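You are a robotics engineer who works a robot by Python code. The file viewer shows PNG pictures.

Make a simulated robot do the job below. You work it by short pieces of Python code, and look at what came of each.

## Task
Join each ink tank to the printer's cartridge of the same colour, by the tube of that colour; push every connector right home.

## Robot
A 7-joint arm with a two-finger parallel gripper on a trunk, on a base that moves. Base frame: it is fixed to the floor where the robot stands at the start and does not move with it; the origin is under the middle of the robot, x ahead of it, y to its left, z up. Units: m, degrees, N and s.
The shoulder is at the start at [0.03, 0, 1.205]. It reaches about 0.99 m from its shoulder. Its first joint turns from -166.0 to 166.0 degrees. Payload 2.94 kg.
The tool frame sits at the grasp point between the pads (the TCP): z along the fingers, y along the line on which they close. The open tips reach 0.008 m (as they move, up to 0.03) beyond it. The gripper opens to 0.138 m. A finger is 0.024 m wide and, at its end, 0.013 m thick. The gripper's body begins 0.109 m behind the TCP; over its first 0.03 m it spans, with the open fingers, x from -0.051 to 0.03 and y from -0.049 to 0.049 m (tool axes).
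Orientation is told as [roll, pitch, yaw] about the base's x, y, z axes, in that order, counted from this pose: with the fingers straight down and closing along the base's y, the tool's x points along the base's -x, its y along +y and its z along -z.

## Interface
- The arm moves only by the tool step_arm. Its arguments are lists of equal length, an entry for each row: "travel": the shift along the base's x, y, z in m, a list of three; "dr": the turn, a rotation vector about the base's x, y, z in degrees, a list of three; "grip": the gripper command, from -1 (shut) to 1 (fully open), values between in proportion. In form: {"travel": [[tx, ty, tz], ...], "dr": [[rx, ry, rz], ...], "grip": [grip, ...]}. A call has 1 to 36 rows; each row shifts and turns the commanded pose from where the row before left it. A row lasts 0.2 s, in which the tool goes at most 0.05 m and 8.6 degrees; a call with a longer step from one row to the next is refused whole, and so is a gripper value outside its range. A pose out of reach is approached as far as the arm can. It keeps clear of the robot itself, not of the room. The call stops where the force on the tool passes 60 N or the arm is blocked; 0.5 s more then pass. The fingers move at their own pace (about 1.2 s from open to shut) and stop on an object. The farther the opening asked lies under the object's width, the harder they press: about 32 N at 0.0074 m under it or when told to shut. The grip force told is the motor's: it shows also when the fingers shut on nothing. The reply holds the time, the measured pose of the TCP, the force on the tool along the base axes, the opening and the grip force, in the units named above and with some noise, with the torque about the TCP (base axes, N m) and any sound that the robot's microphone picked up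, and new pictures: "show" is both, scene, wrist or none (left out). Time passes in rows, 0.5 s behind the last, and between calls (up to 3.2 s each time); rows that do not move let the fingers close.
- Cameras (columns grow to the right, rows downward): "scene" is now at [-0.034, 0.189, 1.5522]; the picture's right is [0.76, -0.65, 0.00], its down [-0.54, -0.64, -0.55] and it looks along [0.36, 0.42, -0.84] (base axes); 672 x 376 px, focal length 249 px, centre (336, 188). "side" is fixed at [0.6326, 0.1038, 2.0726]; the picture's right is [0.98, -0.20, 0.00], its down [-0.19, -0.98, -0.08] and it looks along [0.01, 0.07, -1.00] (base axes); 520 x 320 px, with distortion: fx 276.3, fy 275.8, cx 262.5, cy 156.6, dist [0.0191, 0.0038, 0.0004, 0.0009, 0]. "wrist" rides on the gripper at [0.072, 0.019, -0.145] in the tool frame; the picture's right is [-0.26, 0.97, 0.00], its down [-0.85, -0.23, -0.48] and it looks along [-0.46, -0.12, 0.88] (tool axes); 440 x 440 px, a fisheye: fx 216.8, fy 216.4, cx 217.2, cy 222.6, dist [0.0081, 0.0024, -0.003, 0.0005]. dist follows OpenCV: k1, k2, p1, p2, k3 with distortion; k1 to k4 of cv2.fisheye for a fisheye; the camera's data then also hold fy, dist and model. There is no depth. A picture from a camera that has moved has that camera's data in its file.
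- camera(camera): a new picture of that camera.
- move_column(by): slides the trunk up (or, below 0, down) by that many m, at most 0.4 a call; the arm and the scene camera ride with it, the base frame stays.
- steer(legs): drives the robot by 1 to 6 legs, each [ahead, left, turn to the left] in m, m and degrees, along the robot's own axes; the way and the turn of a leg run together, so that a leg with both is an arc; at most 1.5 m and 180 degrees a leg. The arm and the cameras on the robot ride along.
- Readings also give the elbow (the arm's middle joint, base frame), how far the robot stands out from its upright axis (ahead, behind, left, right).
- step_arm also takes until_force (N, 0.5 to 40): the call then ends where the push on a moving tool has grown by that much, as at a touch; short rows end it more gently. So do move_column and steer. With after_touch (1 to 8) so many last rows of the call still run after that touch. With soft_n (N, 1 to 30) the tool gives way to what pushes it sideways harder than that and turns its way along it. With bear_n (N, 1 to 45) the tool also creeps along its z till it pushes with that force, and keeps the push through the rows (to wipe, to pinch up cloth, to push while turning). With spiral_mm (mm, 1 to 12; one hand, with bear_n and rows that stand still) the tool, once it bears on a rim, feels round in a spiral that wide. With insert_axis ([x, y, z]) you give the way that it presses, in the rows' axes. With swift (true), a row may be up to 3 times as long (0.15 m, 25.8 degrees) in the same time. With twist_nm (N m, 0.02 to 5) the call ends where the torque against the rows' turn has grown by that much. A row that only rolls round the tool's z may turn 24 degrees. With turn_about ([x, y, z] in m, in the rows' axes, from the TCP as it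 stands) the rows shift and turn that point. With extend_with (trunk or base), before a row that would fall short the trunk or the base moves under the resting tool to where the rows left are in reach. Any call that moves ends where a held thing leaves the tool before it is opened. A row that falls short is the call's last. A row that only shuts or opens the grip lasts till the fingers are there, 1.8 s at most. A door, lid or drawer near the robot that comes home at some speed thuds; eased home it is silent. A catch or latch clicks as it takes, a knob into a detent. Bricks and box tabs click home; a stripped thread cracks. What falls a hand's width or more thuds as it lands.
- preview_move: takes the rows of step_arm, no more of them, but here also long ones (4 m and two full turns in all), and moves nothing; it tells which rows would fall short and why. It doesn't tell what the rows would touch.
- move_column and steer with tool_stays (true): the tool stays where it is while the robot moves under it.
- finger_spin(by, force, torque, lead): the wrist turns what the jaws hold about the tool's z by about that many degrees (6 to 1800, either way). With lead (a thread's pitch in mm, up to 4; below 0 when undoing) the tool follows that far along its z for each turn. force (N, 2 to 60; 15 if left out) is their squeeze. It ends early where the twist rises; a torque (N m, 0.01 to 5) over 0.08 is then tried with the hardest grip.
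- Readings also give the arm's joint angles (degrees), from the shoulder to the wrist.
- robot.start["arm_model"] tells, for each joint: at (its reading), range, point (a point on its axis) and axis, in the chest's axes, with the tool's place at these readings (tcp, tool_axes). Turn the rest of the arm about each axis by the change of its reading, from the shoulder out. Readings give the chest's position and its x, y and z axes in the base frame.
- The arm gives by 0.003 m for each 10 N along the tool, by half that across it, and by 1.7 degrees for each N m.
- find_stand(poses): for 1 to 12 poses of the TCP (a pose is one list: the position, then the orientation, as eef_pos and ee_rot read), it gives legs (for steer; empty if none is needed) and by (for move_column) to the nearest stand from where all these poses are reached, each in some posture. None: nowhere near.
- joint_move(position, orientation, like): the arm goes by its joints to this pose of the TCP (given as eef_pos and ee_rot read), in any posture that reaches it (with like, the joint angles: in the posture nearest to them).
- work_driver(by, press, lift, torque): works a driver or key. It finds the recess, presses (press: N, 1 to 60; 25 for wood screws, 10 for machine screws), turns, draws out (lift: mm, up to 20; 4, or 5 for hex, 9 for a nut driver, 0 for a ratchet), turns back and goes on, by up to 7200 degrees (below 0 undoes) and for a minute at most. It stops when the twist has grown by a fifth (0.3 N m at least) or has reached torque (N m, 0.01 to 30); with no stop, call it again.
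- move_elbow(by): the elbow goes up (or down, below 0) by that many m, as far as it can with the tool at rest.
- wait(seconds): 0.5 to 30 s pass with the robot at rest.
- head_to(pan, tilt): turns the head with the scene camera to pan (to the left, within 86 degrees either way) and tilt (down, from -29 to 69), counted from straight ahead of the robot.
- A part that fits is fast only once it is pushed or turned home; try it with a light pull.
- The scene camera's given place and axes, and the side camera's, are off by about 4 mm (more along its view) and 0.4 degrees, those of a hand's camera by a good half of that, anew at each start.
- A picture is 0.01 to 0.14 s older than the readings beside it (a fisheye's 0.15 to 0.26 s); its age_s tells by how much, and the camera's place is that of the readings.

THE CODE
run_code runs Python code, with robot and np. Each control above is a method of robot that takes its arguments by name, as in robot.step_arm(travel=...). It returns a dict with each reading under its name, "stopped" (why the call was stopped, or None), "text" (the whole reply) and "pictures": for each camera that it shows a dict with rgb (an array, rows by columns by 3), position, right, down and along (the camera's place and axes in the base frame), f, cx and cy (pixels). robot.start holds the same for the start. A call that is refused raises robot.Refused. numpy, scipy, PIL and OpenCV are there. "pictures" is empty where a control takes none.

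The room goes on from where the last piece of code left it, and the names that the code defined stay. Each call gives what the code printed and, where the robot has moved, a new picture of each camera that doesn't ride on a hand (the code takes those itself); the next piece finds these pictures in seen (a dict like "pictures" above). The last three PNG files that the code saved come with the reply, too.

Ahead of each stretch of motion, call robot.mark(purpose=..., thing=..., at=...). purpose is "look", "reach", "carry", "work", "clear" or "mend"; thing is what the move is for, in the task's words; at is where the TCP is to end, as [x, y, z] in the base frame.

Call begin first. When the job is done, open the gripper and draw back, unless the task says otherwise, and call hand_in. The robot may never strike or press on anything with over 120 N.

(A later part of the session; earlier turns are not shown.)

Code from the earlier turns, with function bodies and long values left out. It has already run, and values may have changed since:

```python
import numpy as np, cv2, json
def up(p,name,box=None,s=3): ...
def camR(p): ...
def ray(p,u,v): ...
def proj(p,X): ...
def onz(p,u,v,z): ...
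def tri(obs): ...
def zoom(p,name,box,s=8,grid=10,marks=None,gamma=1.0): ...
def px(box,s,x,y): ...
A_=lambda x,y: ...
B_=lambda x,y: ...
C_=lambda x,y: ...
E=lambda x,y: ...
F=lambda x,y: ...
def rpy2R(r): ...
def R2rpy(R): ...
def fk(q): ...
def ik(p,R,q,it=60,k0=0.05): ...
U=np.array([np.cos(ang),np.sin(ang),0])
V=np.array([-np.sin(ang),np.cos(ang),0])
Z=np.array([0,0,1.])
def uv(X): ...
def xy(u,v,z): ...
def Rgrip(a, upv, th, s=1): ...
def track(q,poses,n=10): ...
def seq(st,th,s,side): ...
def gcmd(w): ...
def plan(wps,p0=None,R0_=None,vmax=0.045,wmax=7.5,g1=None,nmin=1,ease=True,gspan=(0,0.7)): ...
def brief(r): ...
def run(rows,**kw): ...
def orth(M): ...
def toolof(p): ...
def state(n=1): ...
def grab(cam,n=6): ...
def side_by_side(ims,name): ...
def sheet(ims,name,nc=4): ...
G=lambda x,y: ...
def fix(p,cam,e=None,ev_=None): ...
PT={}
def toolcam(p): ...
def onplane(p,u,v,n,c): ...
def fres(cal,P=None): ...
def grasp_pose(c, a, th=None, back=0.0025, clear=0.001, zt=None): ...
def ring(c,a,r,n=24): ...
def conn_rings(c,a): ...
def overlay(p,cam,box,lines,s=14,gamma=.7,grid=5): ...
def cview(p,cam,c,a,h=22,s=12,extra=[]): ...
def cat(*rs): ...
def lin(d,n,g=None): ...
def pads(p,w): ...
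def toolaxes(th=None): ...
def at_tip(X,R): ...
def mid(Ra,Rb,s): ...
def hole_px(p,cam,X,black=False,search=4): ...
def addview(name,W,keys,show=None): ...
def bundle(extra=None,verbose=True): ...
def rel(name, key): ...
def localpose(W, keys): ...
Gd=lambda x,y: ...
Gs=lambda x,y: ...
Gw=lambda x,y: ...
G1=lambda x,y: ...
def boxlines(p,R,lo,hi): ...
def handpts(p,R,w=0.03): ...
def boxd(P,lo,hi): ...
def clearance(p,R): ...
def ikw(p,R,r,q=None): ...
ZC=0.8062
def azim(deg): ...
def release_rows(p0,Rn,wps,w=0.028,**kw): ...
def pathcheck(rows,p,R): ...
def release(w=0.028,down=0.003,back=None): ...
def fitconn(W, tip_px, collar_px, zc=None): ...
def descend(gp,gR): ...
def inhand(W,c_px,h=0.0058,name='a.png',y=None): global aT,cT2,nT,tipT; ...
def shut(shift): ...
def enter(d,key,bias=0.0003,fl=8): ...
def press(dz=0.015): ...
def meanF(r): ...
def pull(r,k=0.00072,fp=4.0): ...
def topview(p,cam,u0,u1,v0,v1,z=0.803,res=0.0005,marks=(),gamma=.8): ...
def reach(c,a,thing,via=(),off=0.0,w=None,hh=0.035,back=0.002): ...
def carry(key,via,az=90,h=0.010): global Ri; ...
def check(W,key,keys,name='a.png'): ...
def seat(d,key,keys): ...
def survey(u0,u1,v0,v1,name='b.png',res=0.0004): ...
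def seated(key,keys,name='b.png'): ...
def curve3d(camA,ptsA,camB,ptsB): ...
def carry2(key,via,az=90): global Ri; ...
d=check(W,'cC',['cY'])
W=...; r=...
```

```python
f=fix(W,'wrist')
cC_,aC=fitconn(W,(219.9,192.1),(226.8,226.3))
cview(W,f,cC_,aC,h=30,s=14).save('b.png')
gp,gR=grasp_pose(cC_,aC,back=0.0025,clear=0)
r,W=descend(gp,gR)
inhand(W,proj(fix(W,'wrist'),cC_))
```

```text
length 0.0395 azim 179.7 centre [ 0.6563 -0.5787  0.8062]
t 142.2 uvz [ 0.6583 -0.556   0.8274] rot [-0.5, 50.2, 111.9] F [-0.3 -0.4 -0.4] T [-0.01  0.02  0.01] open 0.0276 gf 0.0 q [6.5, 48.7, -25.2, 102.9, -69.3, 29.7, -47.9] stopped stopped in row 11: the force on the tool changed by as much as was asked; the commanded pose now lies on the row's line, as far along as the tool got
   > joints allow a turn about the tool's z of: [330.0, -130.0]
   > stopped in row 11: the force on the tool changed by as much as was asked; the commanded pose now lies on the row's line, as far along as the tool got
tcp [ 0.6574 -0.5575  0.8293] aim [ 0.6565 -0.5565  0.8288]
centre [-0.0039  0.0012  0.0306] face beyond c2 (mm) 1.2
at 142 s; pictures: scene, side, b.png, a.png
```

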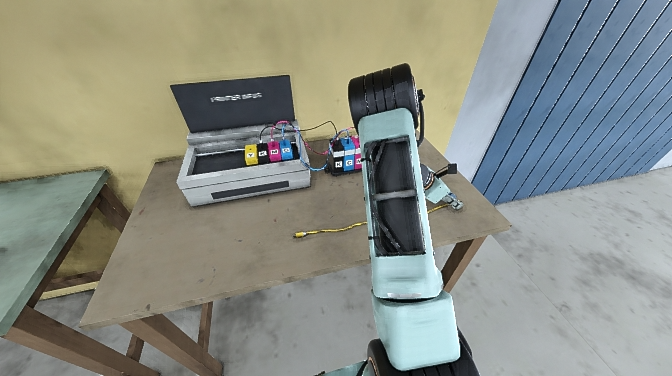

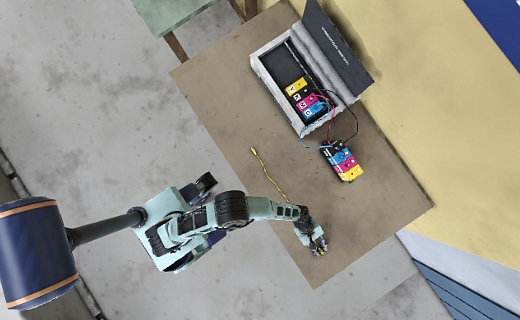

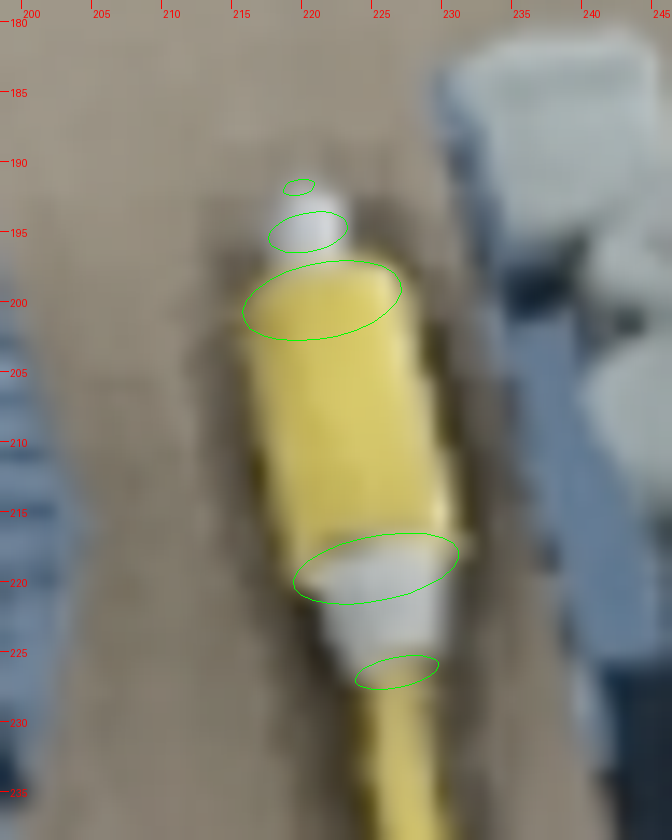

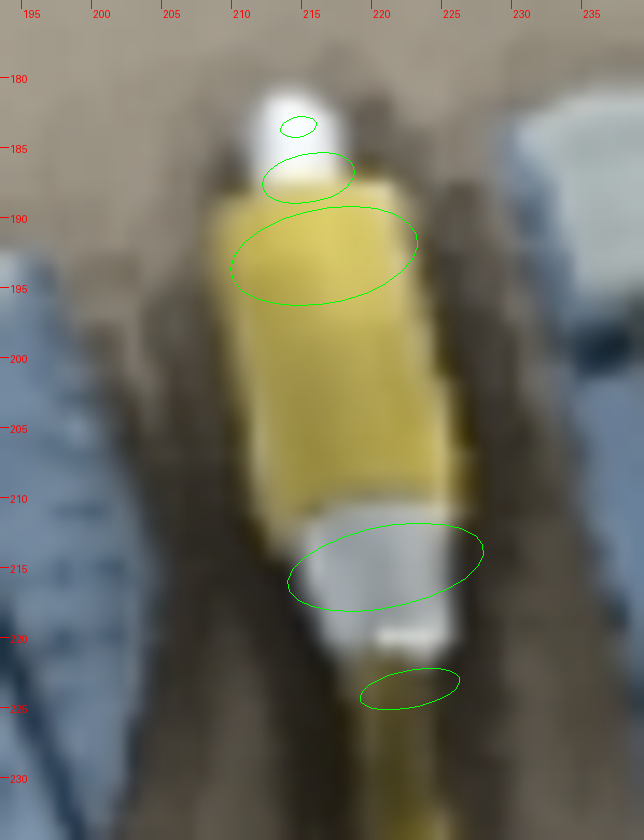

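```python
r,W=shut(0.001*aC)
inhand(W,(217.5,202.6),y=0.0003)
```

```text
t 143.0 uvz [ 0.6579 -0.5576  0.8277] rot [-0.5, 50.2, 111.9] F [-0.6  0.4 -0.7] T [-0.01  0.01  0.02] open 0.012 gf 31.8 q [6.5, 48.7, -25.2, 102.9, -69.4, 29.6, -47.9] stopped None
   > joints allow a turn about the tool's z of: [330.0, -130.0]
centre [-0.0031  0.0003  0.0316] face beyond c2 (mm) 2.5
at 143 s; pictures: scene, side, a.png
```

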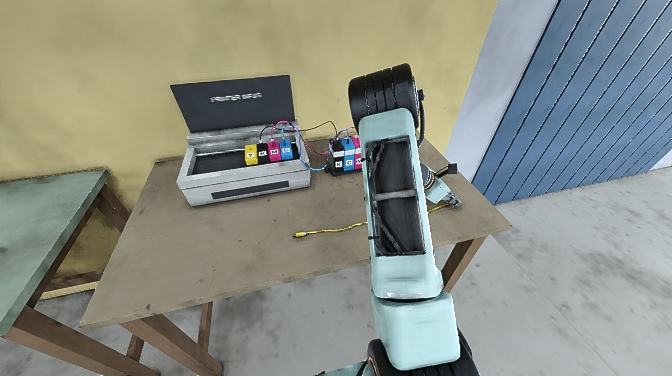

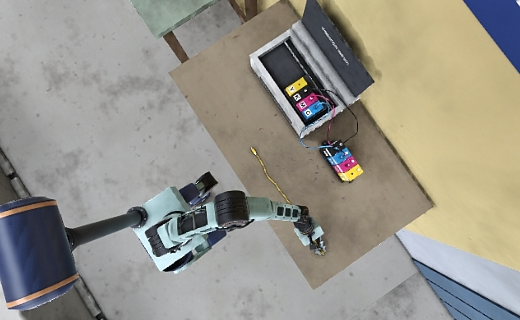

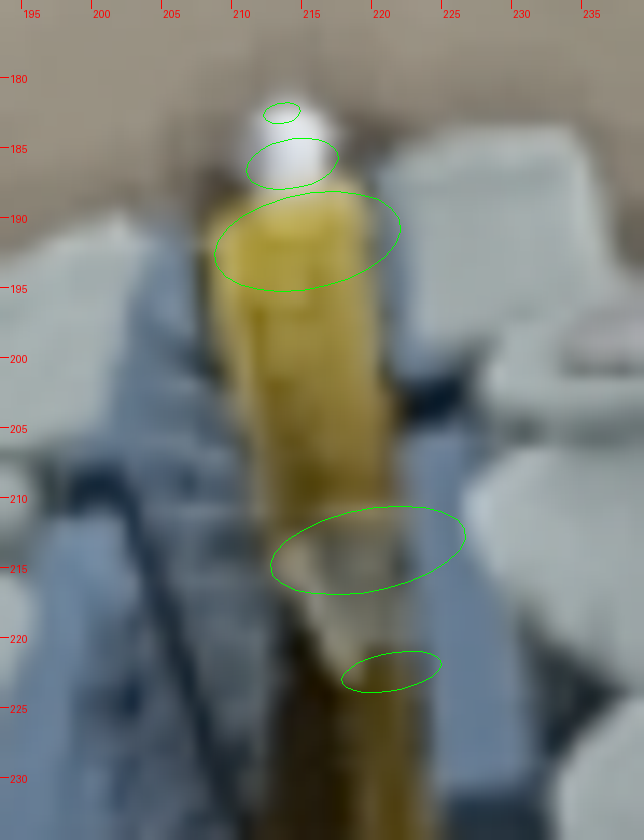

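```python
inhand(W,(217.5,202.3),y=0.0003)
r,W=carry2('tY',[(0.06*Z+0.015*V+0.004*U,0.1,True),(xy(0.78,-0.465,0.97),0.65,False),(xy(0.89,-0.37,0.972),0.96,False),(PT['tY']-0.012*U+0.028*Z,1,False),(PT['tY']+0.009*Z,1,False)])
d=check(W,'tY',['tY'])
```

```text
centre [-0.0029  0.0003  0.0318] face beyond c2 (mm) 2.8
22 {'printer': 0.208, 'cart': 0.253, 'tank': 0.041, 'tkconn': 0.01, 'lid': 0.261} every row is in reach
t 147.9 uvz [ 0.9209 -0.3535  0.9735] rot [0.0, -40.2, 23.1] F [0.  0.1 0.4] T [-0.01  0.    0.02] open 0.012 gf 32.0 q [28.3, 38.7, 8.6, 79.5, 21.2, 26.3, -39.1] stopped None
   > joints allow a turn about the tool's z of: [240.0, -190.0]
  used ['tY'] res [ 0. -0.]
  hole - tip [-0.3 -0.2 -9.1]
at 148 s; pictures: scene, side, b.png, a.png
```

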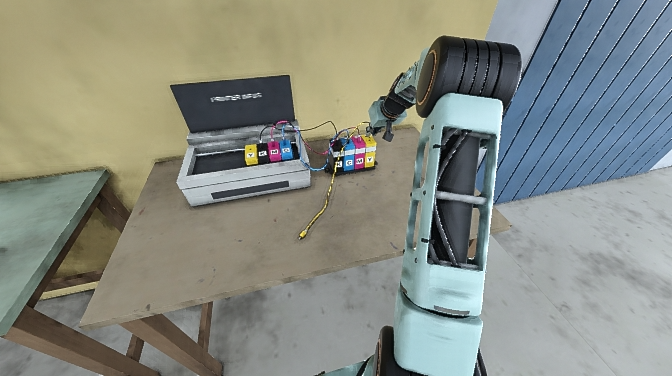

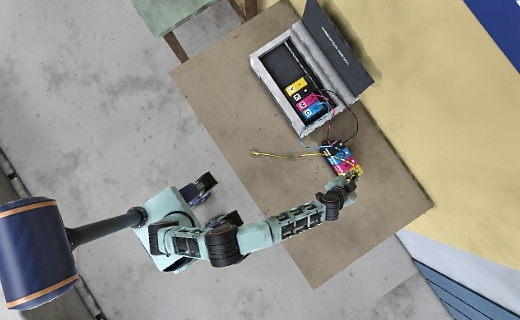

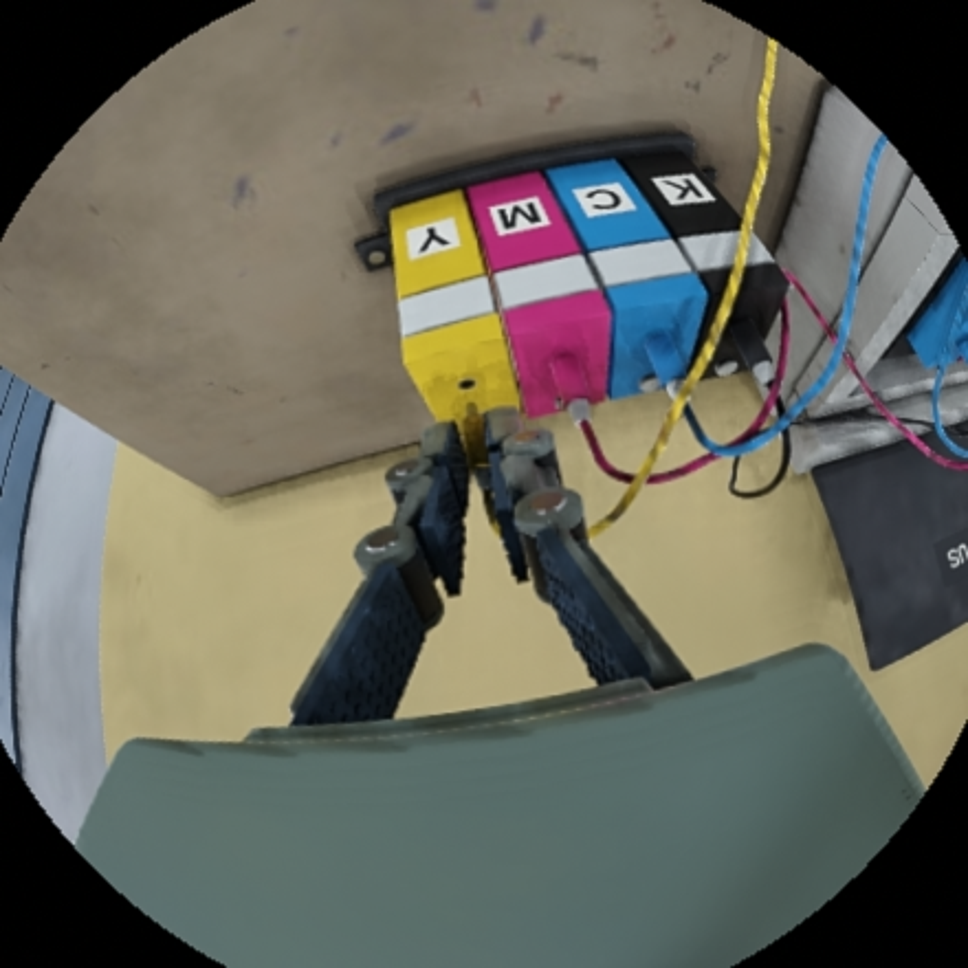

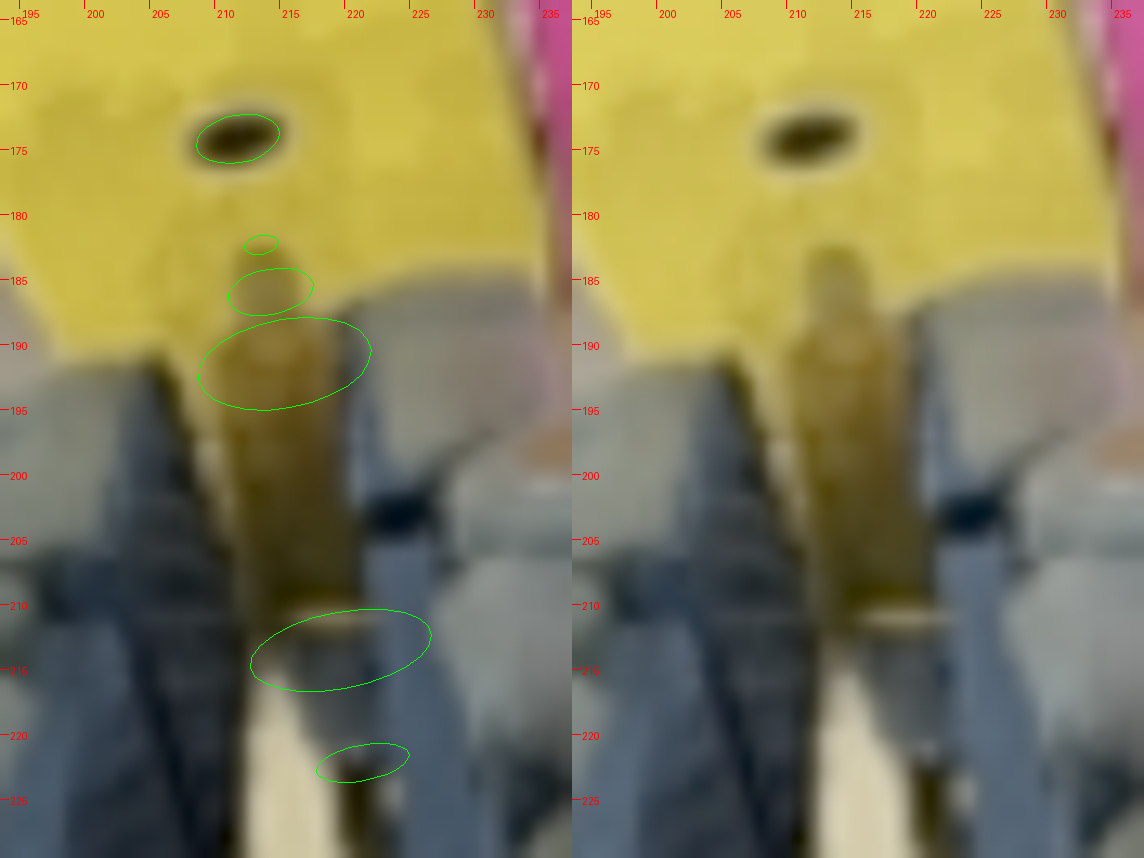

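```python
_lp=localpose
def localpose(W,keys):
    if not keys: return lambda X:X
    return _lp(W,keys)
r,W,ok=seat(d,'tY',[])
```

```text
t 151.2 uvz [ 0.9194 -0.3526  0.9609] rot [0.0, -40.3, 23.1] F [-0.9 -0.4  2.8] T [ 0.   -0.04  0.01] open 0.012 gf 31.6 q [29.2, 39.6, 9.9, 80.7, 21.8, 24.0, -40.6] stopped stopped in row 12: the force on the tool changed by as much as was asked; the commanded pose now lies on the row's line, as far along as the tool got
   > joints allow a turn about the tool's z of: [240.0, -190.0]
   > stopped in row 12: the force on the tool changed by as much as was asked; the commanded pose now lies on the row's line, as far along as the tool got
  hole - tip [-1.1  0.2  4.7]
t 152.9 uvz [ 0.9177 -0.3531  0.9541] rot [0.0, -41.0, 22.6] F [-2.1  0.7 14.2] T [-0.03 -0.27  0.03] open 0.012 gf 31.6 q [29.5, 40.0, 10.5, 81.6, 22.1, 22.1, -40.9] stopped None
   > mean force: [-2.96, -0.06, 14.57]
   > joints allow a turn about the tool's z of: [240.0, -190.0]
   > heard: snap
  hole - tip [-0.3 -0.3  8.7]
at 153 s; pictures: scene, side, b.png, a.png
```

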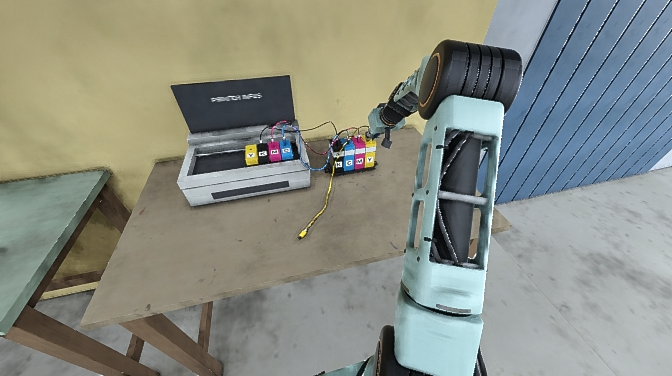

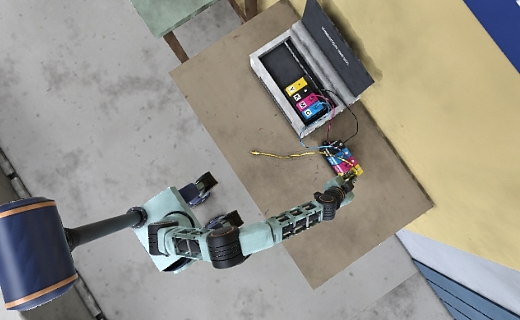

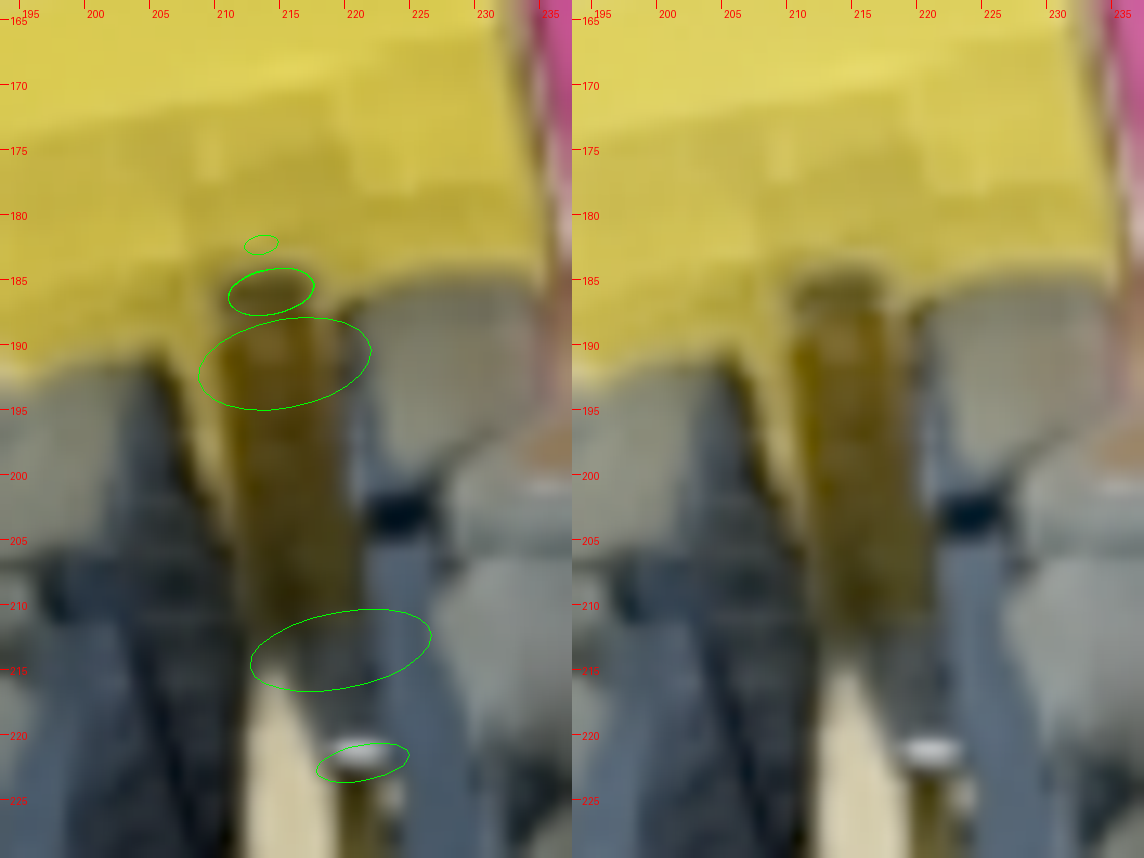

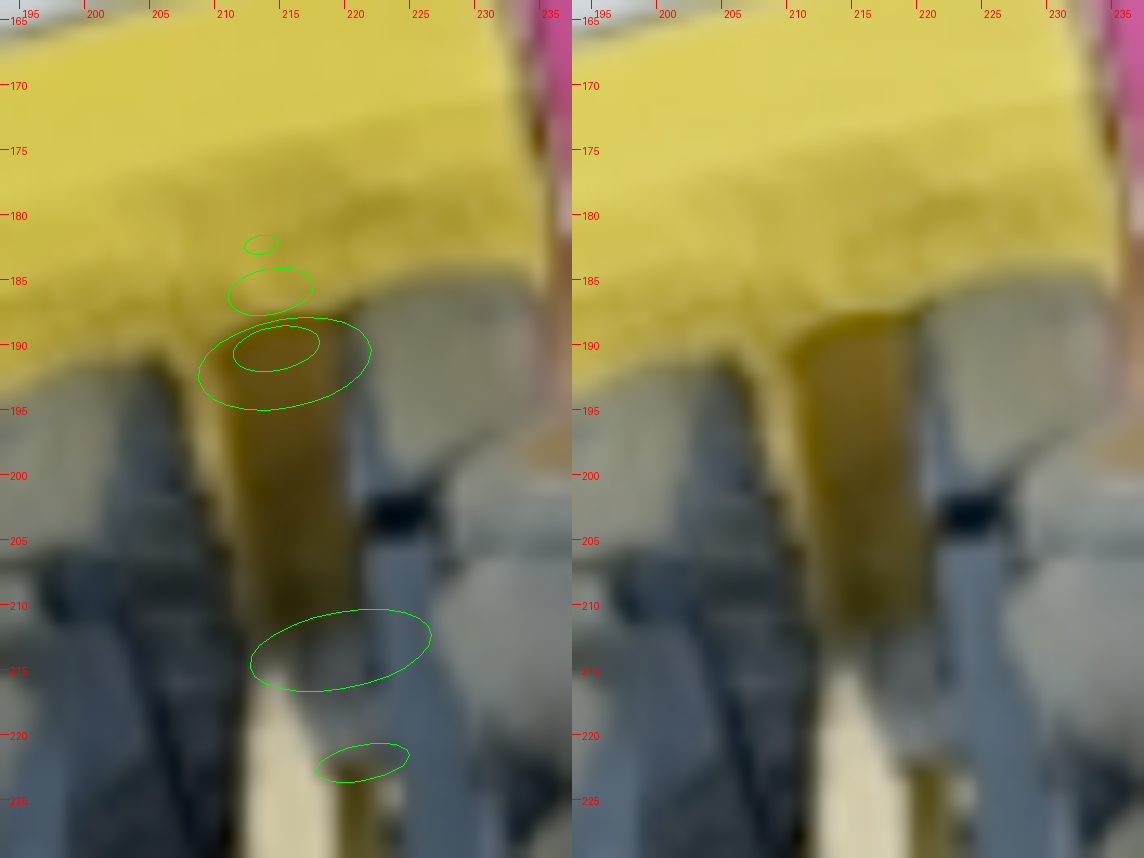

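```python
r,W=pull(r,k=0.0008); d=check(W,'tY',[])
S,D=survey(.60,.88,-.22,.02)
```

```text
t 154.2 uvz [ 0.9193 -0.3531  0.9562] rot [0.2, -39.5, 22.5] F [-1.  -1.1 -6. ] T [-0.01  0.1   0.03] open 0.012 gf 31.9 q [28.3, 39.8, 8.9, 80.4, 21.3, 24.6, -39.2] stopped None
   > mean force: [-0.48, -0.05, -4.43]
   > joints allow a turn about the tool's z of: [240.0, -190.0]
  hole - tip [-0.  -0.1  8.6]
at 154 s; pictures: scene, side, a.png, b.png
```

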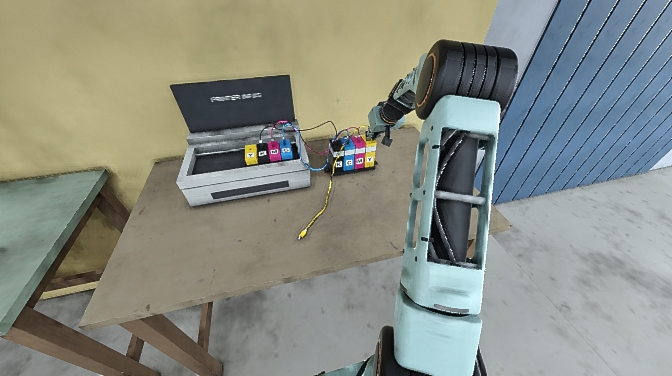

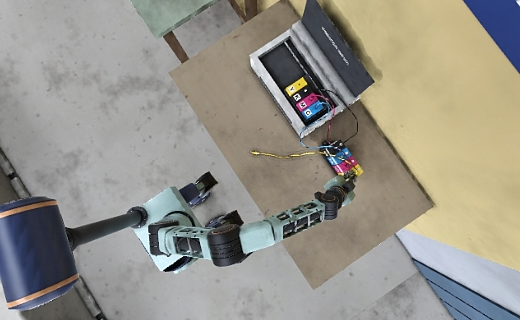

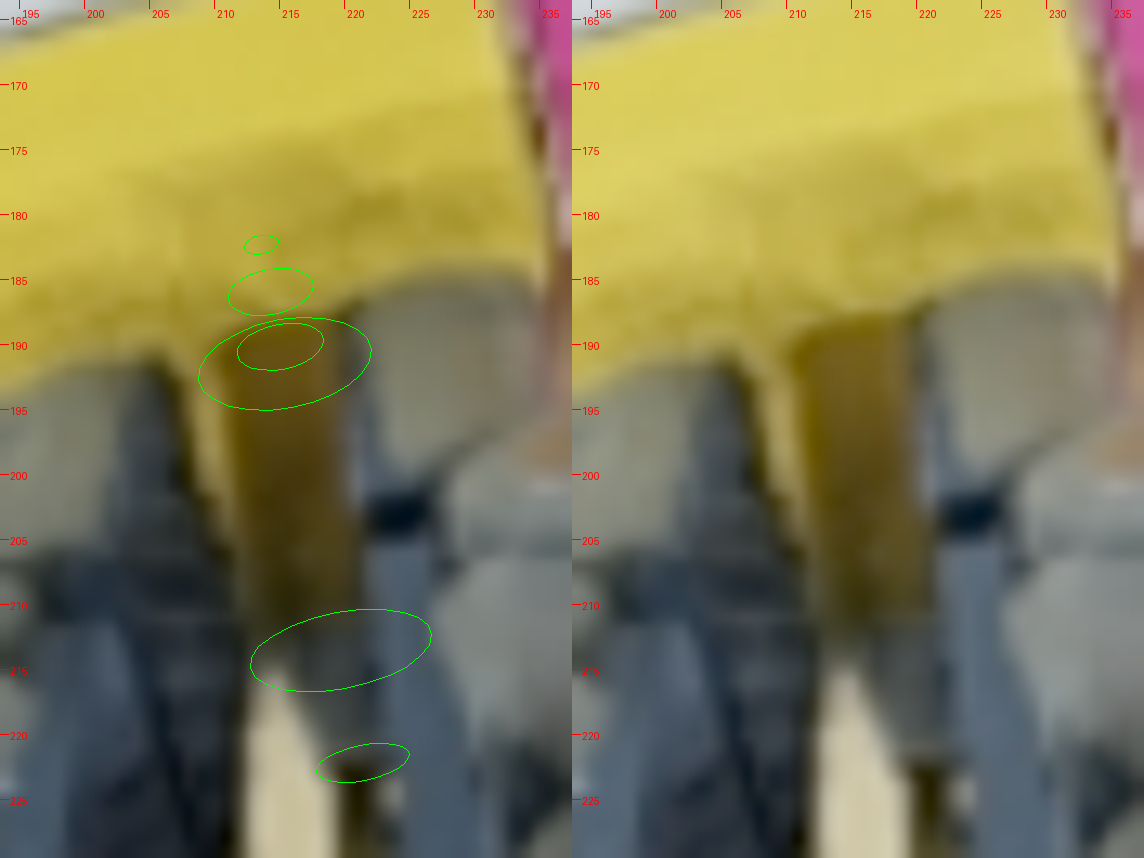

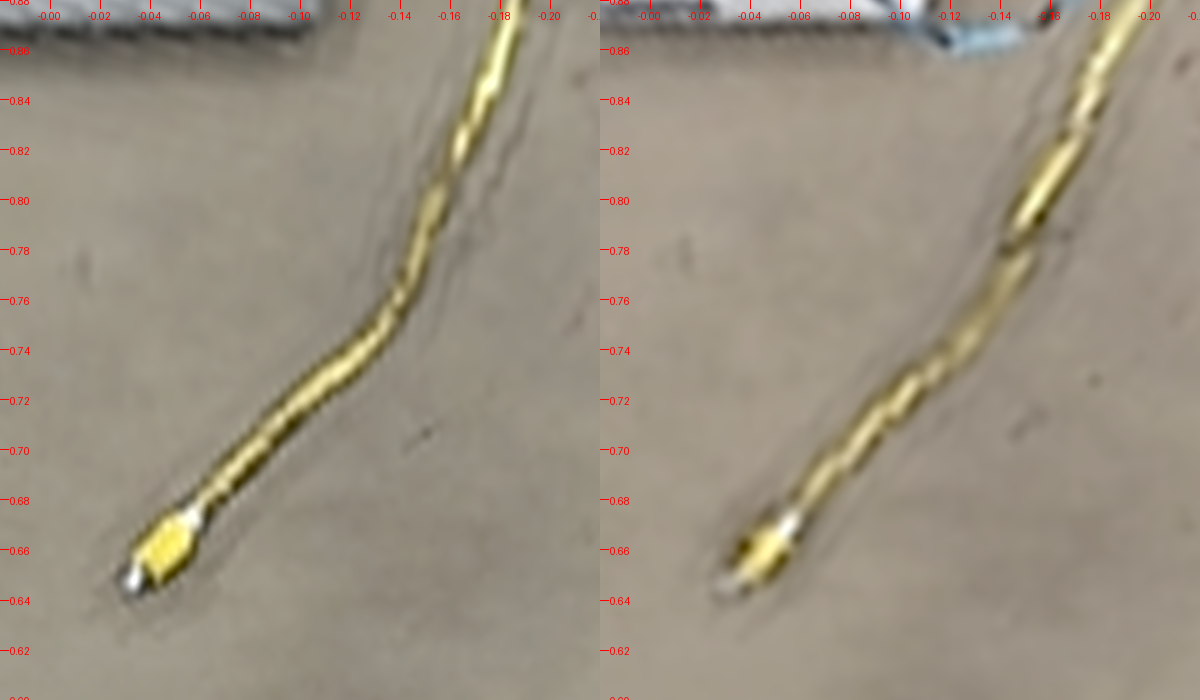

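```python
r=release(w=0.023)
Wg=seated('tY',[])
TH=45; cC_=xy(0.659,-0.0445,ZC); aC=azim(47)
r,W=reach(cC_,aC,'yellow tube, cartridge-end connector',via=[(xy(0.755,-0.24,0.975),0.45)],w=0.028)
```

```text
t 155.9 uvz [ 0.8737 -0.3525  0.9859] rot [0.0, -40.2, 22.6] F [ 0.5  0.1 -0.3] T [0.02 0.05 0.02] open 0.0223 gf 0.0 q [33.2, 31.6, 12.3, 90.0, 23.1, 23.4, -42.6] stopped None
   > joints allow a turn about the tool's z of: [240.0, -190.0]
15 {'printer': 0.069, 'cart': 0.116, 'tank': 0.076, 'tkconn': 0.058, 'lid': 0.233} {'printer': np.float64(0.056), 'cart': np.float64(0.117), 'tank': np.float64(0.086), 'tkconn': np.float64(0.076), 'lid': np.float64(0.236)} every row is in reach
t 159.3 uvz [ 0.6784 -0.0639  0.8624] rot [-0.1, 45.0, -20.6] F [ 0.2 -1.   0.9] T [0.01 0.01 0.01] open 0.0272 gf 0.0 q [6.3, 53.8, 0.5, 73.5, 25.4, 90.7, 29.5] stopped None
   > joints allow a turn about the tool's z of: [160.0, -260.0]
at 159 s; pictures: scene, side, b.png, c.png, a.png
```

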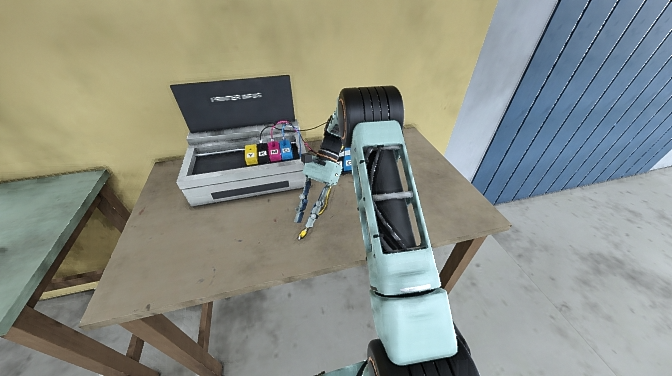

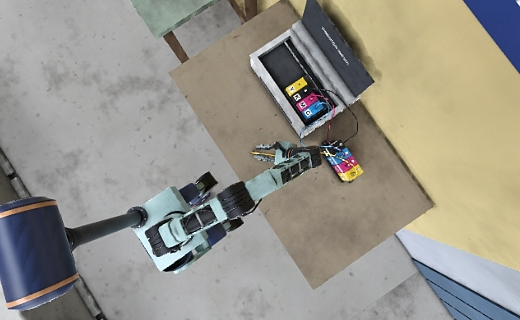

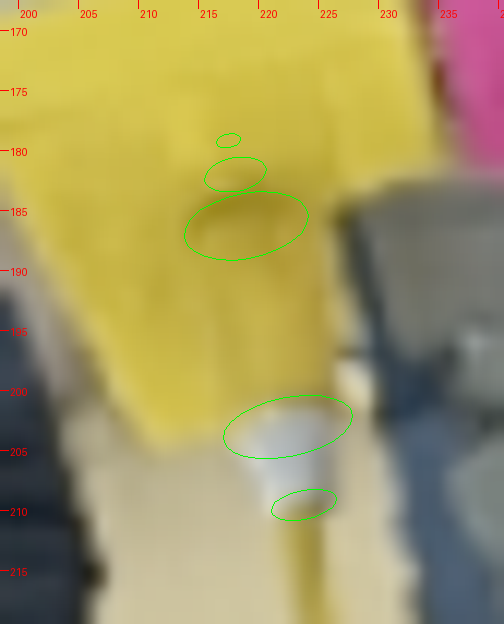

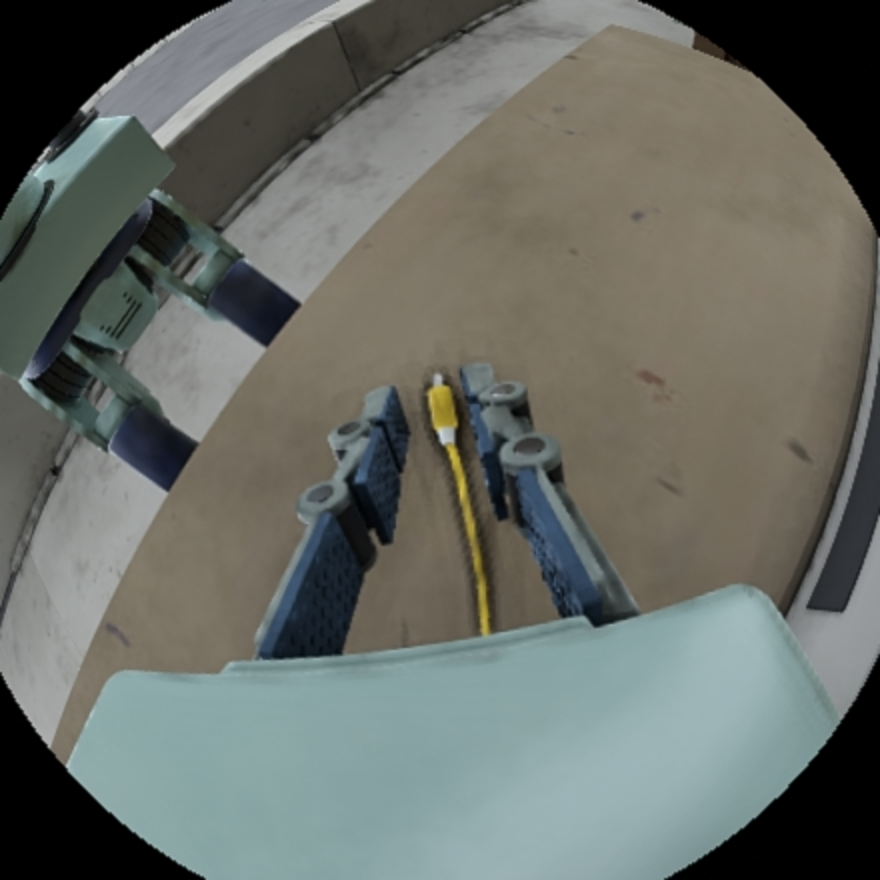

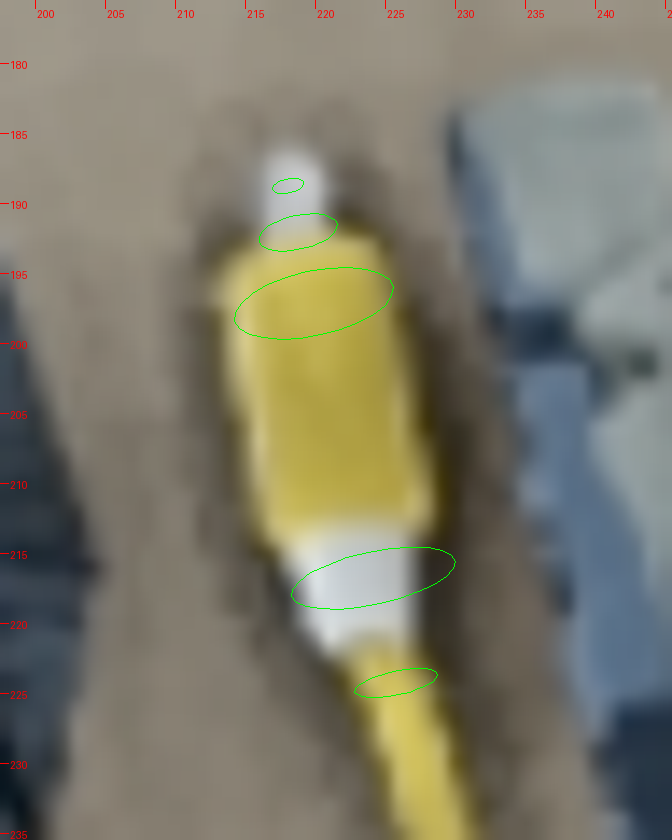

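```python
f=fix(W,'wrist')
cC_,aC=fitconn(W,(217.7,186.3),(223.8,221.7))
cview(W,f,cC_,aC,h=30,s=14).save('b.png')
gp,gR=grasp_pose(cC_,aC,back=0.0025,clear=0)
r,W=descend(gp,gR)
inhand(W,proj(fix(W,'wrist'),cC_))
```

```text
length 0.0399 azim 44.7 centre [ 0.6563 -0.0429  0.8062]
t 161.8 uvz [ 0.6712 -0.0604  0.8286] rot [0.1, 45.1, -22.3] F [0.1 0.2 1.3] T [0.02 0.01 0.  ] open 0.0272 gf 0.1 q [6.5, 55.4, 0.6, 76.8, 26.5, 85.8, 28.5] stopped stopped in row 10: the force on the tool changed by as much as was asked; the commanded pose now lies on the row's line, as far along as the tool got
   > joints allow a turn about the tool's z of: [160.0, -260.0]
   > stopped in row 10: the force on the tool changed by as much as was asked; the commanded pose now lies on the row's line, as far along as the tool got
tcp [ 0.6739 -0.0589  0.8304] aim [ 0.6712 -0.058   0.83  ]
centre [-0.0002 -0.0012  0.0336] face beyond c2 (mm) 5.0
at 162 s; pictures: scene, side, b.png, a.png
```

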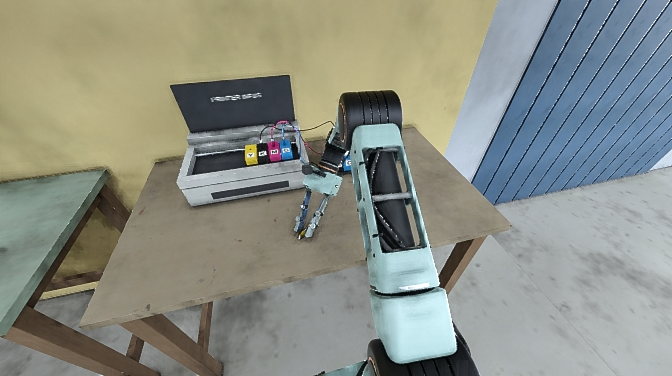

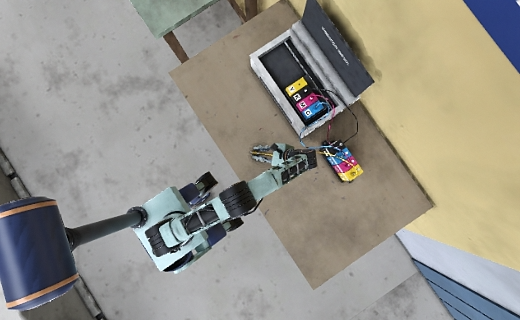

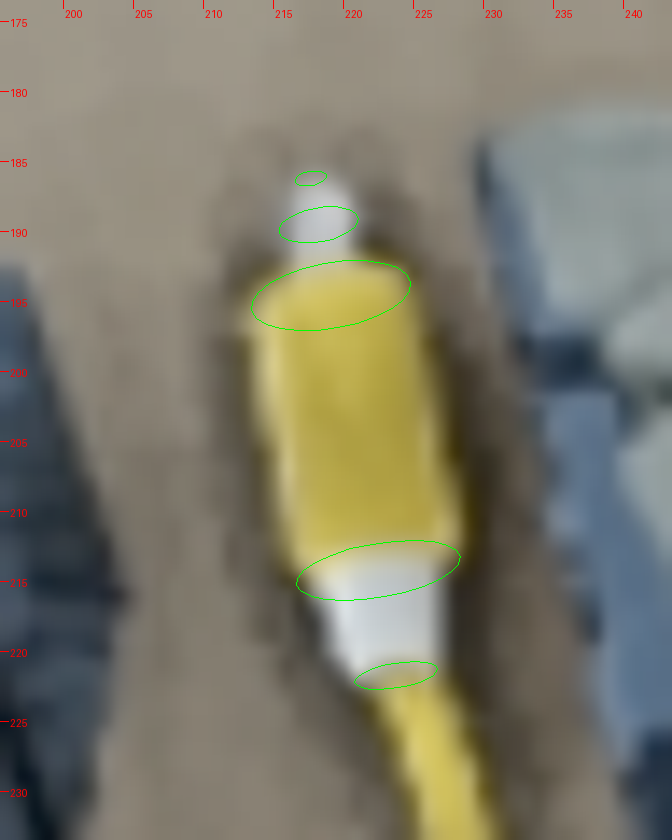

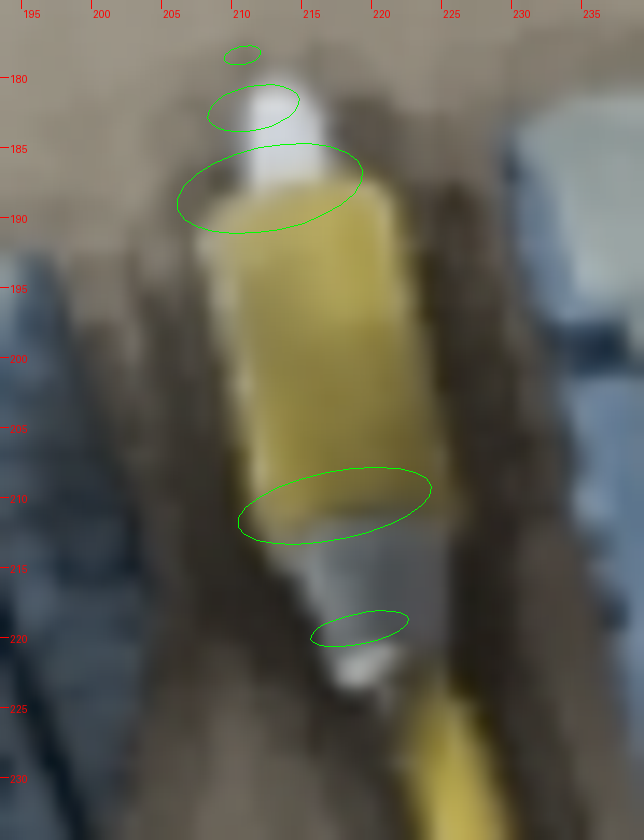

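```python
r,W=shut(np.zeros(3))
inhand(W,(217.2,201.8),y=0.0002)
```

```text
t 162.6 uvz [ 0.6711 -0.0603  0.8285] rot [0.1, 45.1, -22.3] F [-0.2  0.1 -0.9] T [ 0.01 -0.   -0.02] open 0.0119 gf 31.6 q [6.5, 55.4, 0.6, 76.8, 26.5, 85.8, 28.5] stopped None
   > mean force: [0.24, -0.29, 0.0]
   > joints allow a turn about the tool's z of: [160.0, -260.0]
centre [-0.0023  0.0002  0.0315] face beyond c2 (mm) 2.0
at 163 s; pictures: scene, side, a.png
```

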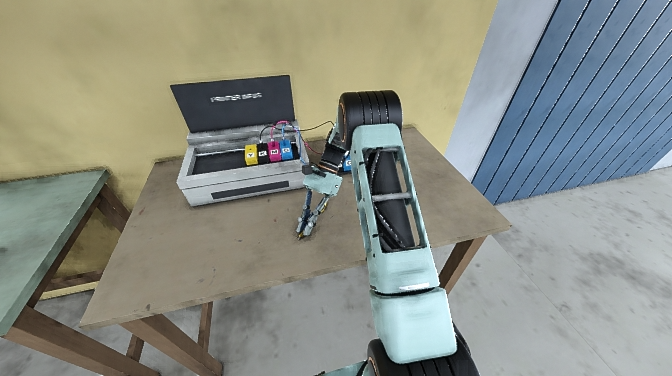

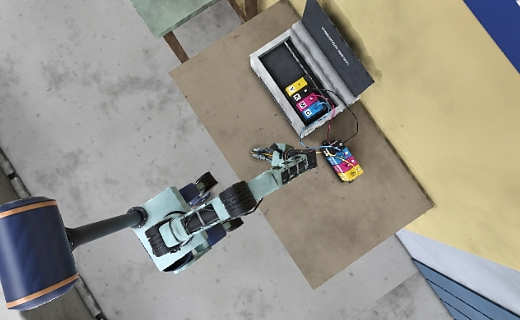

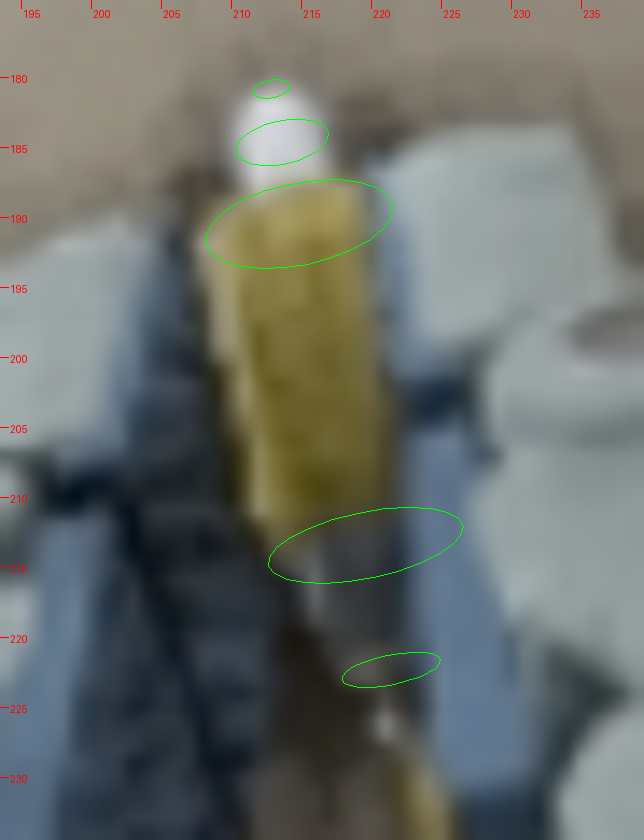

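```python
inhand(W,(217.2,202.0),y=0.0002)
r,W=carry2('cY',[(0.06*Z+0.005*U+0.004*V,0.1,True),(xy(0.725,0.022,0.99),0.5,False),(xy(0.86,0.075,1.005),0.92,False),(PT['cY']+0.012*azim(84)+0.028*Z,1,False),(PT['cY']+0.009*Z,1,False)],az=84)
d=check(W,'cY',['cY'])
```

```text
centre [-0.0024  0.0002  0.0314] face beyond c2 (mm) 1.8
20 {'printer': 0.059, 'cart': 0.039, 'tank': 0.1, 'tkconn': 0.092, 'lid': 0.135} every row is in reach
t 167.0 uvz [0.9469 0.0824 0.9842] rot [0.4, -44.8, 16.4] F [-0.  -0.3 -0.4] T [ 0.02 -0.01  0.02] open 0.0119 gf 31.4 q [-30.1, 42.1, -11.3, 74.6, -31.0, 27.5, 54.2] stopped None
   > joints allow a turn about the tool's z of: [170.0, -240.0]
  used ['cY'] res [-0.  0.]
  hole - tip [ 0.1  0.5 -8.2]
at 167 s; pictures: scene, side, b.png, a.png
```

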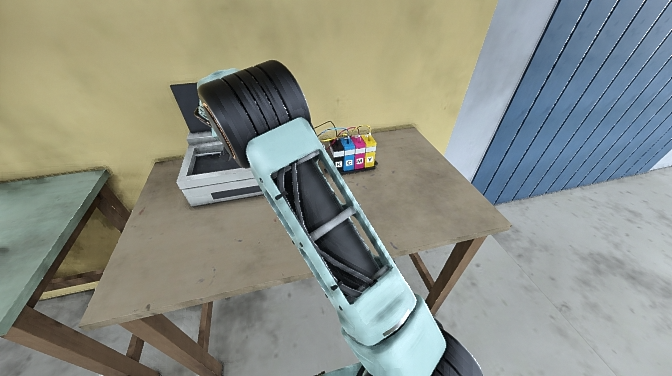

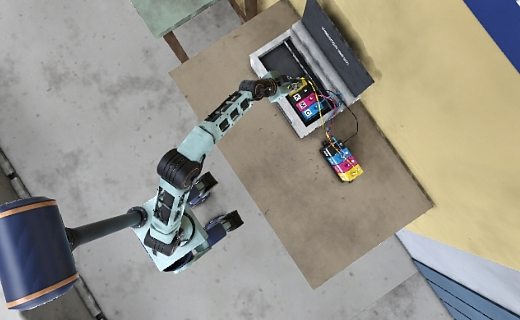

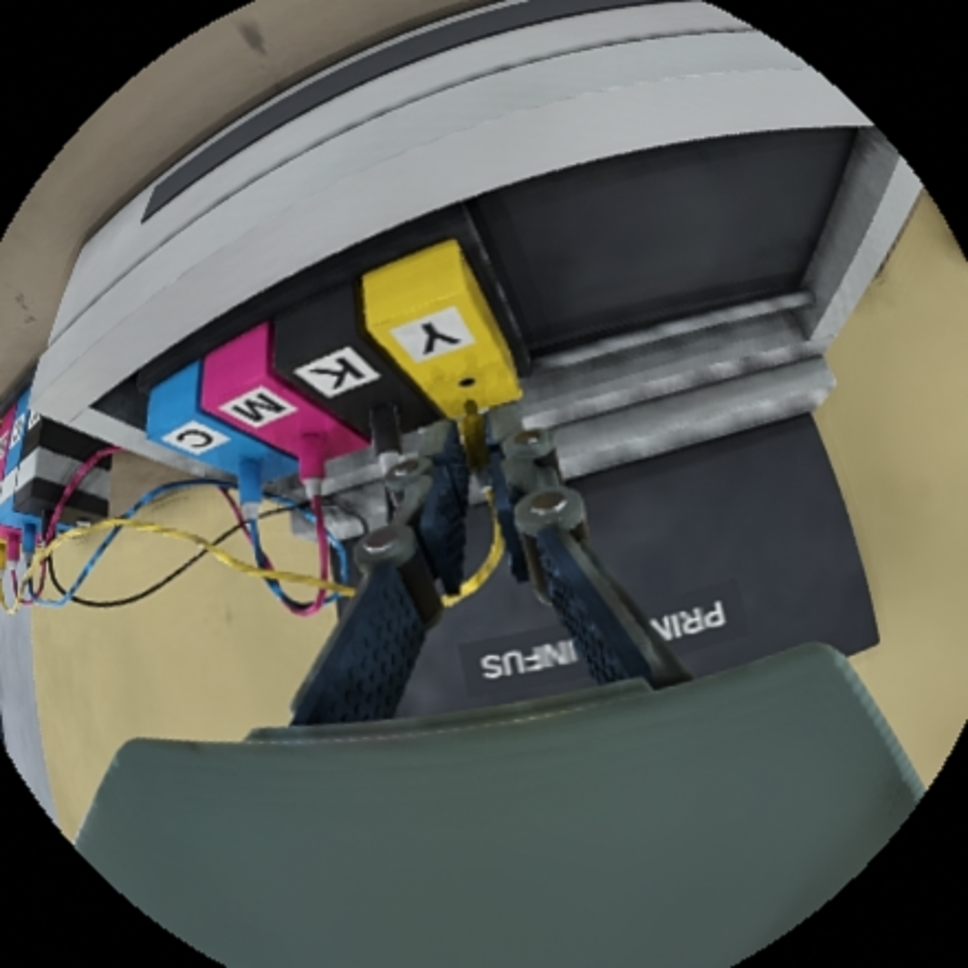

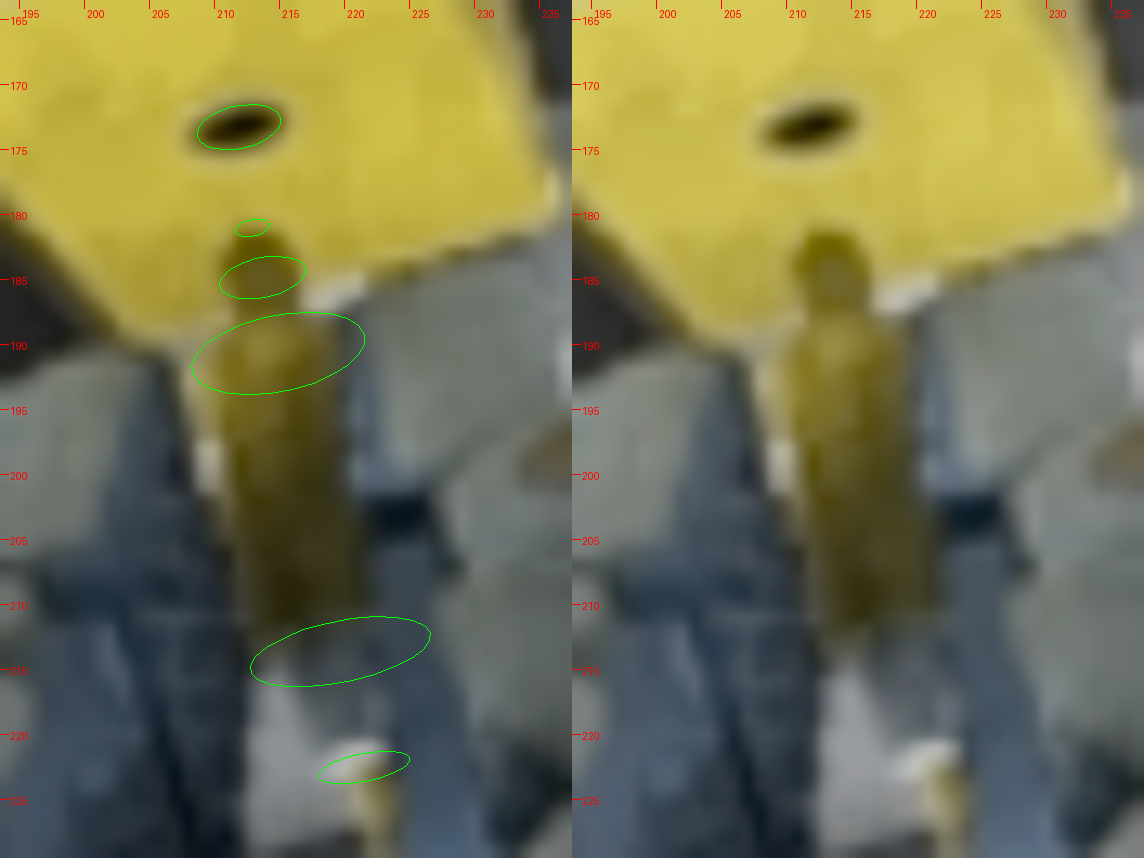

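```python
r,W,ok=seat(d,'cY',[])
```

```text
t 170.1 uvz [0.9451 0.0824 0.9703] rot [0.2, -45.0, 16.3] F [ 0.1 -0.3  2.2] T [ 0.01 -0.1  -0.01] open 0.0119 gf 31.9 q [-31.0, 43.1, -12.6, 75.5, -31.4, 25.7, 55.7] stopped stopped in row 13: the force on the tool changed by as much as was asked; the commanded pose now lies on the row's line, as far along as the tool got
   > joints allow a turn about the tool's z of: [180.0, -250.0]
   > stopped in row 13: the force on the tool changed by as much as was asked; the commanded pose now lies on the row's line, as far along as the tool got
  hole - tip [ 2.  -1.   4.1]
t 171.9 uvz [0.9454 0.082  0.9664] rot [0.6, -46.0, 16.1] F [-1.3  0.3 15.9] T [-0.06 -0.29 -0.02] open 0.0119 gf 32.5 q [-32.1, 43.7, -14.2, 76.5, -32.2, 23.5, 57.5] stopped None
   > mean force: [-0.71, -1.09, 15.82]
   > joints allow a turn about the tool's z of: [180.0, -250.0]
   > heard: snap
  hole - tip [ 0.5  0.  10.4]
at 172 s; pictures: scene, side, b.png, a.png
```

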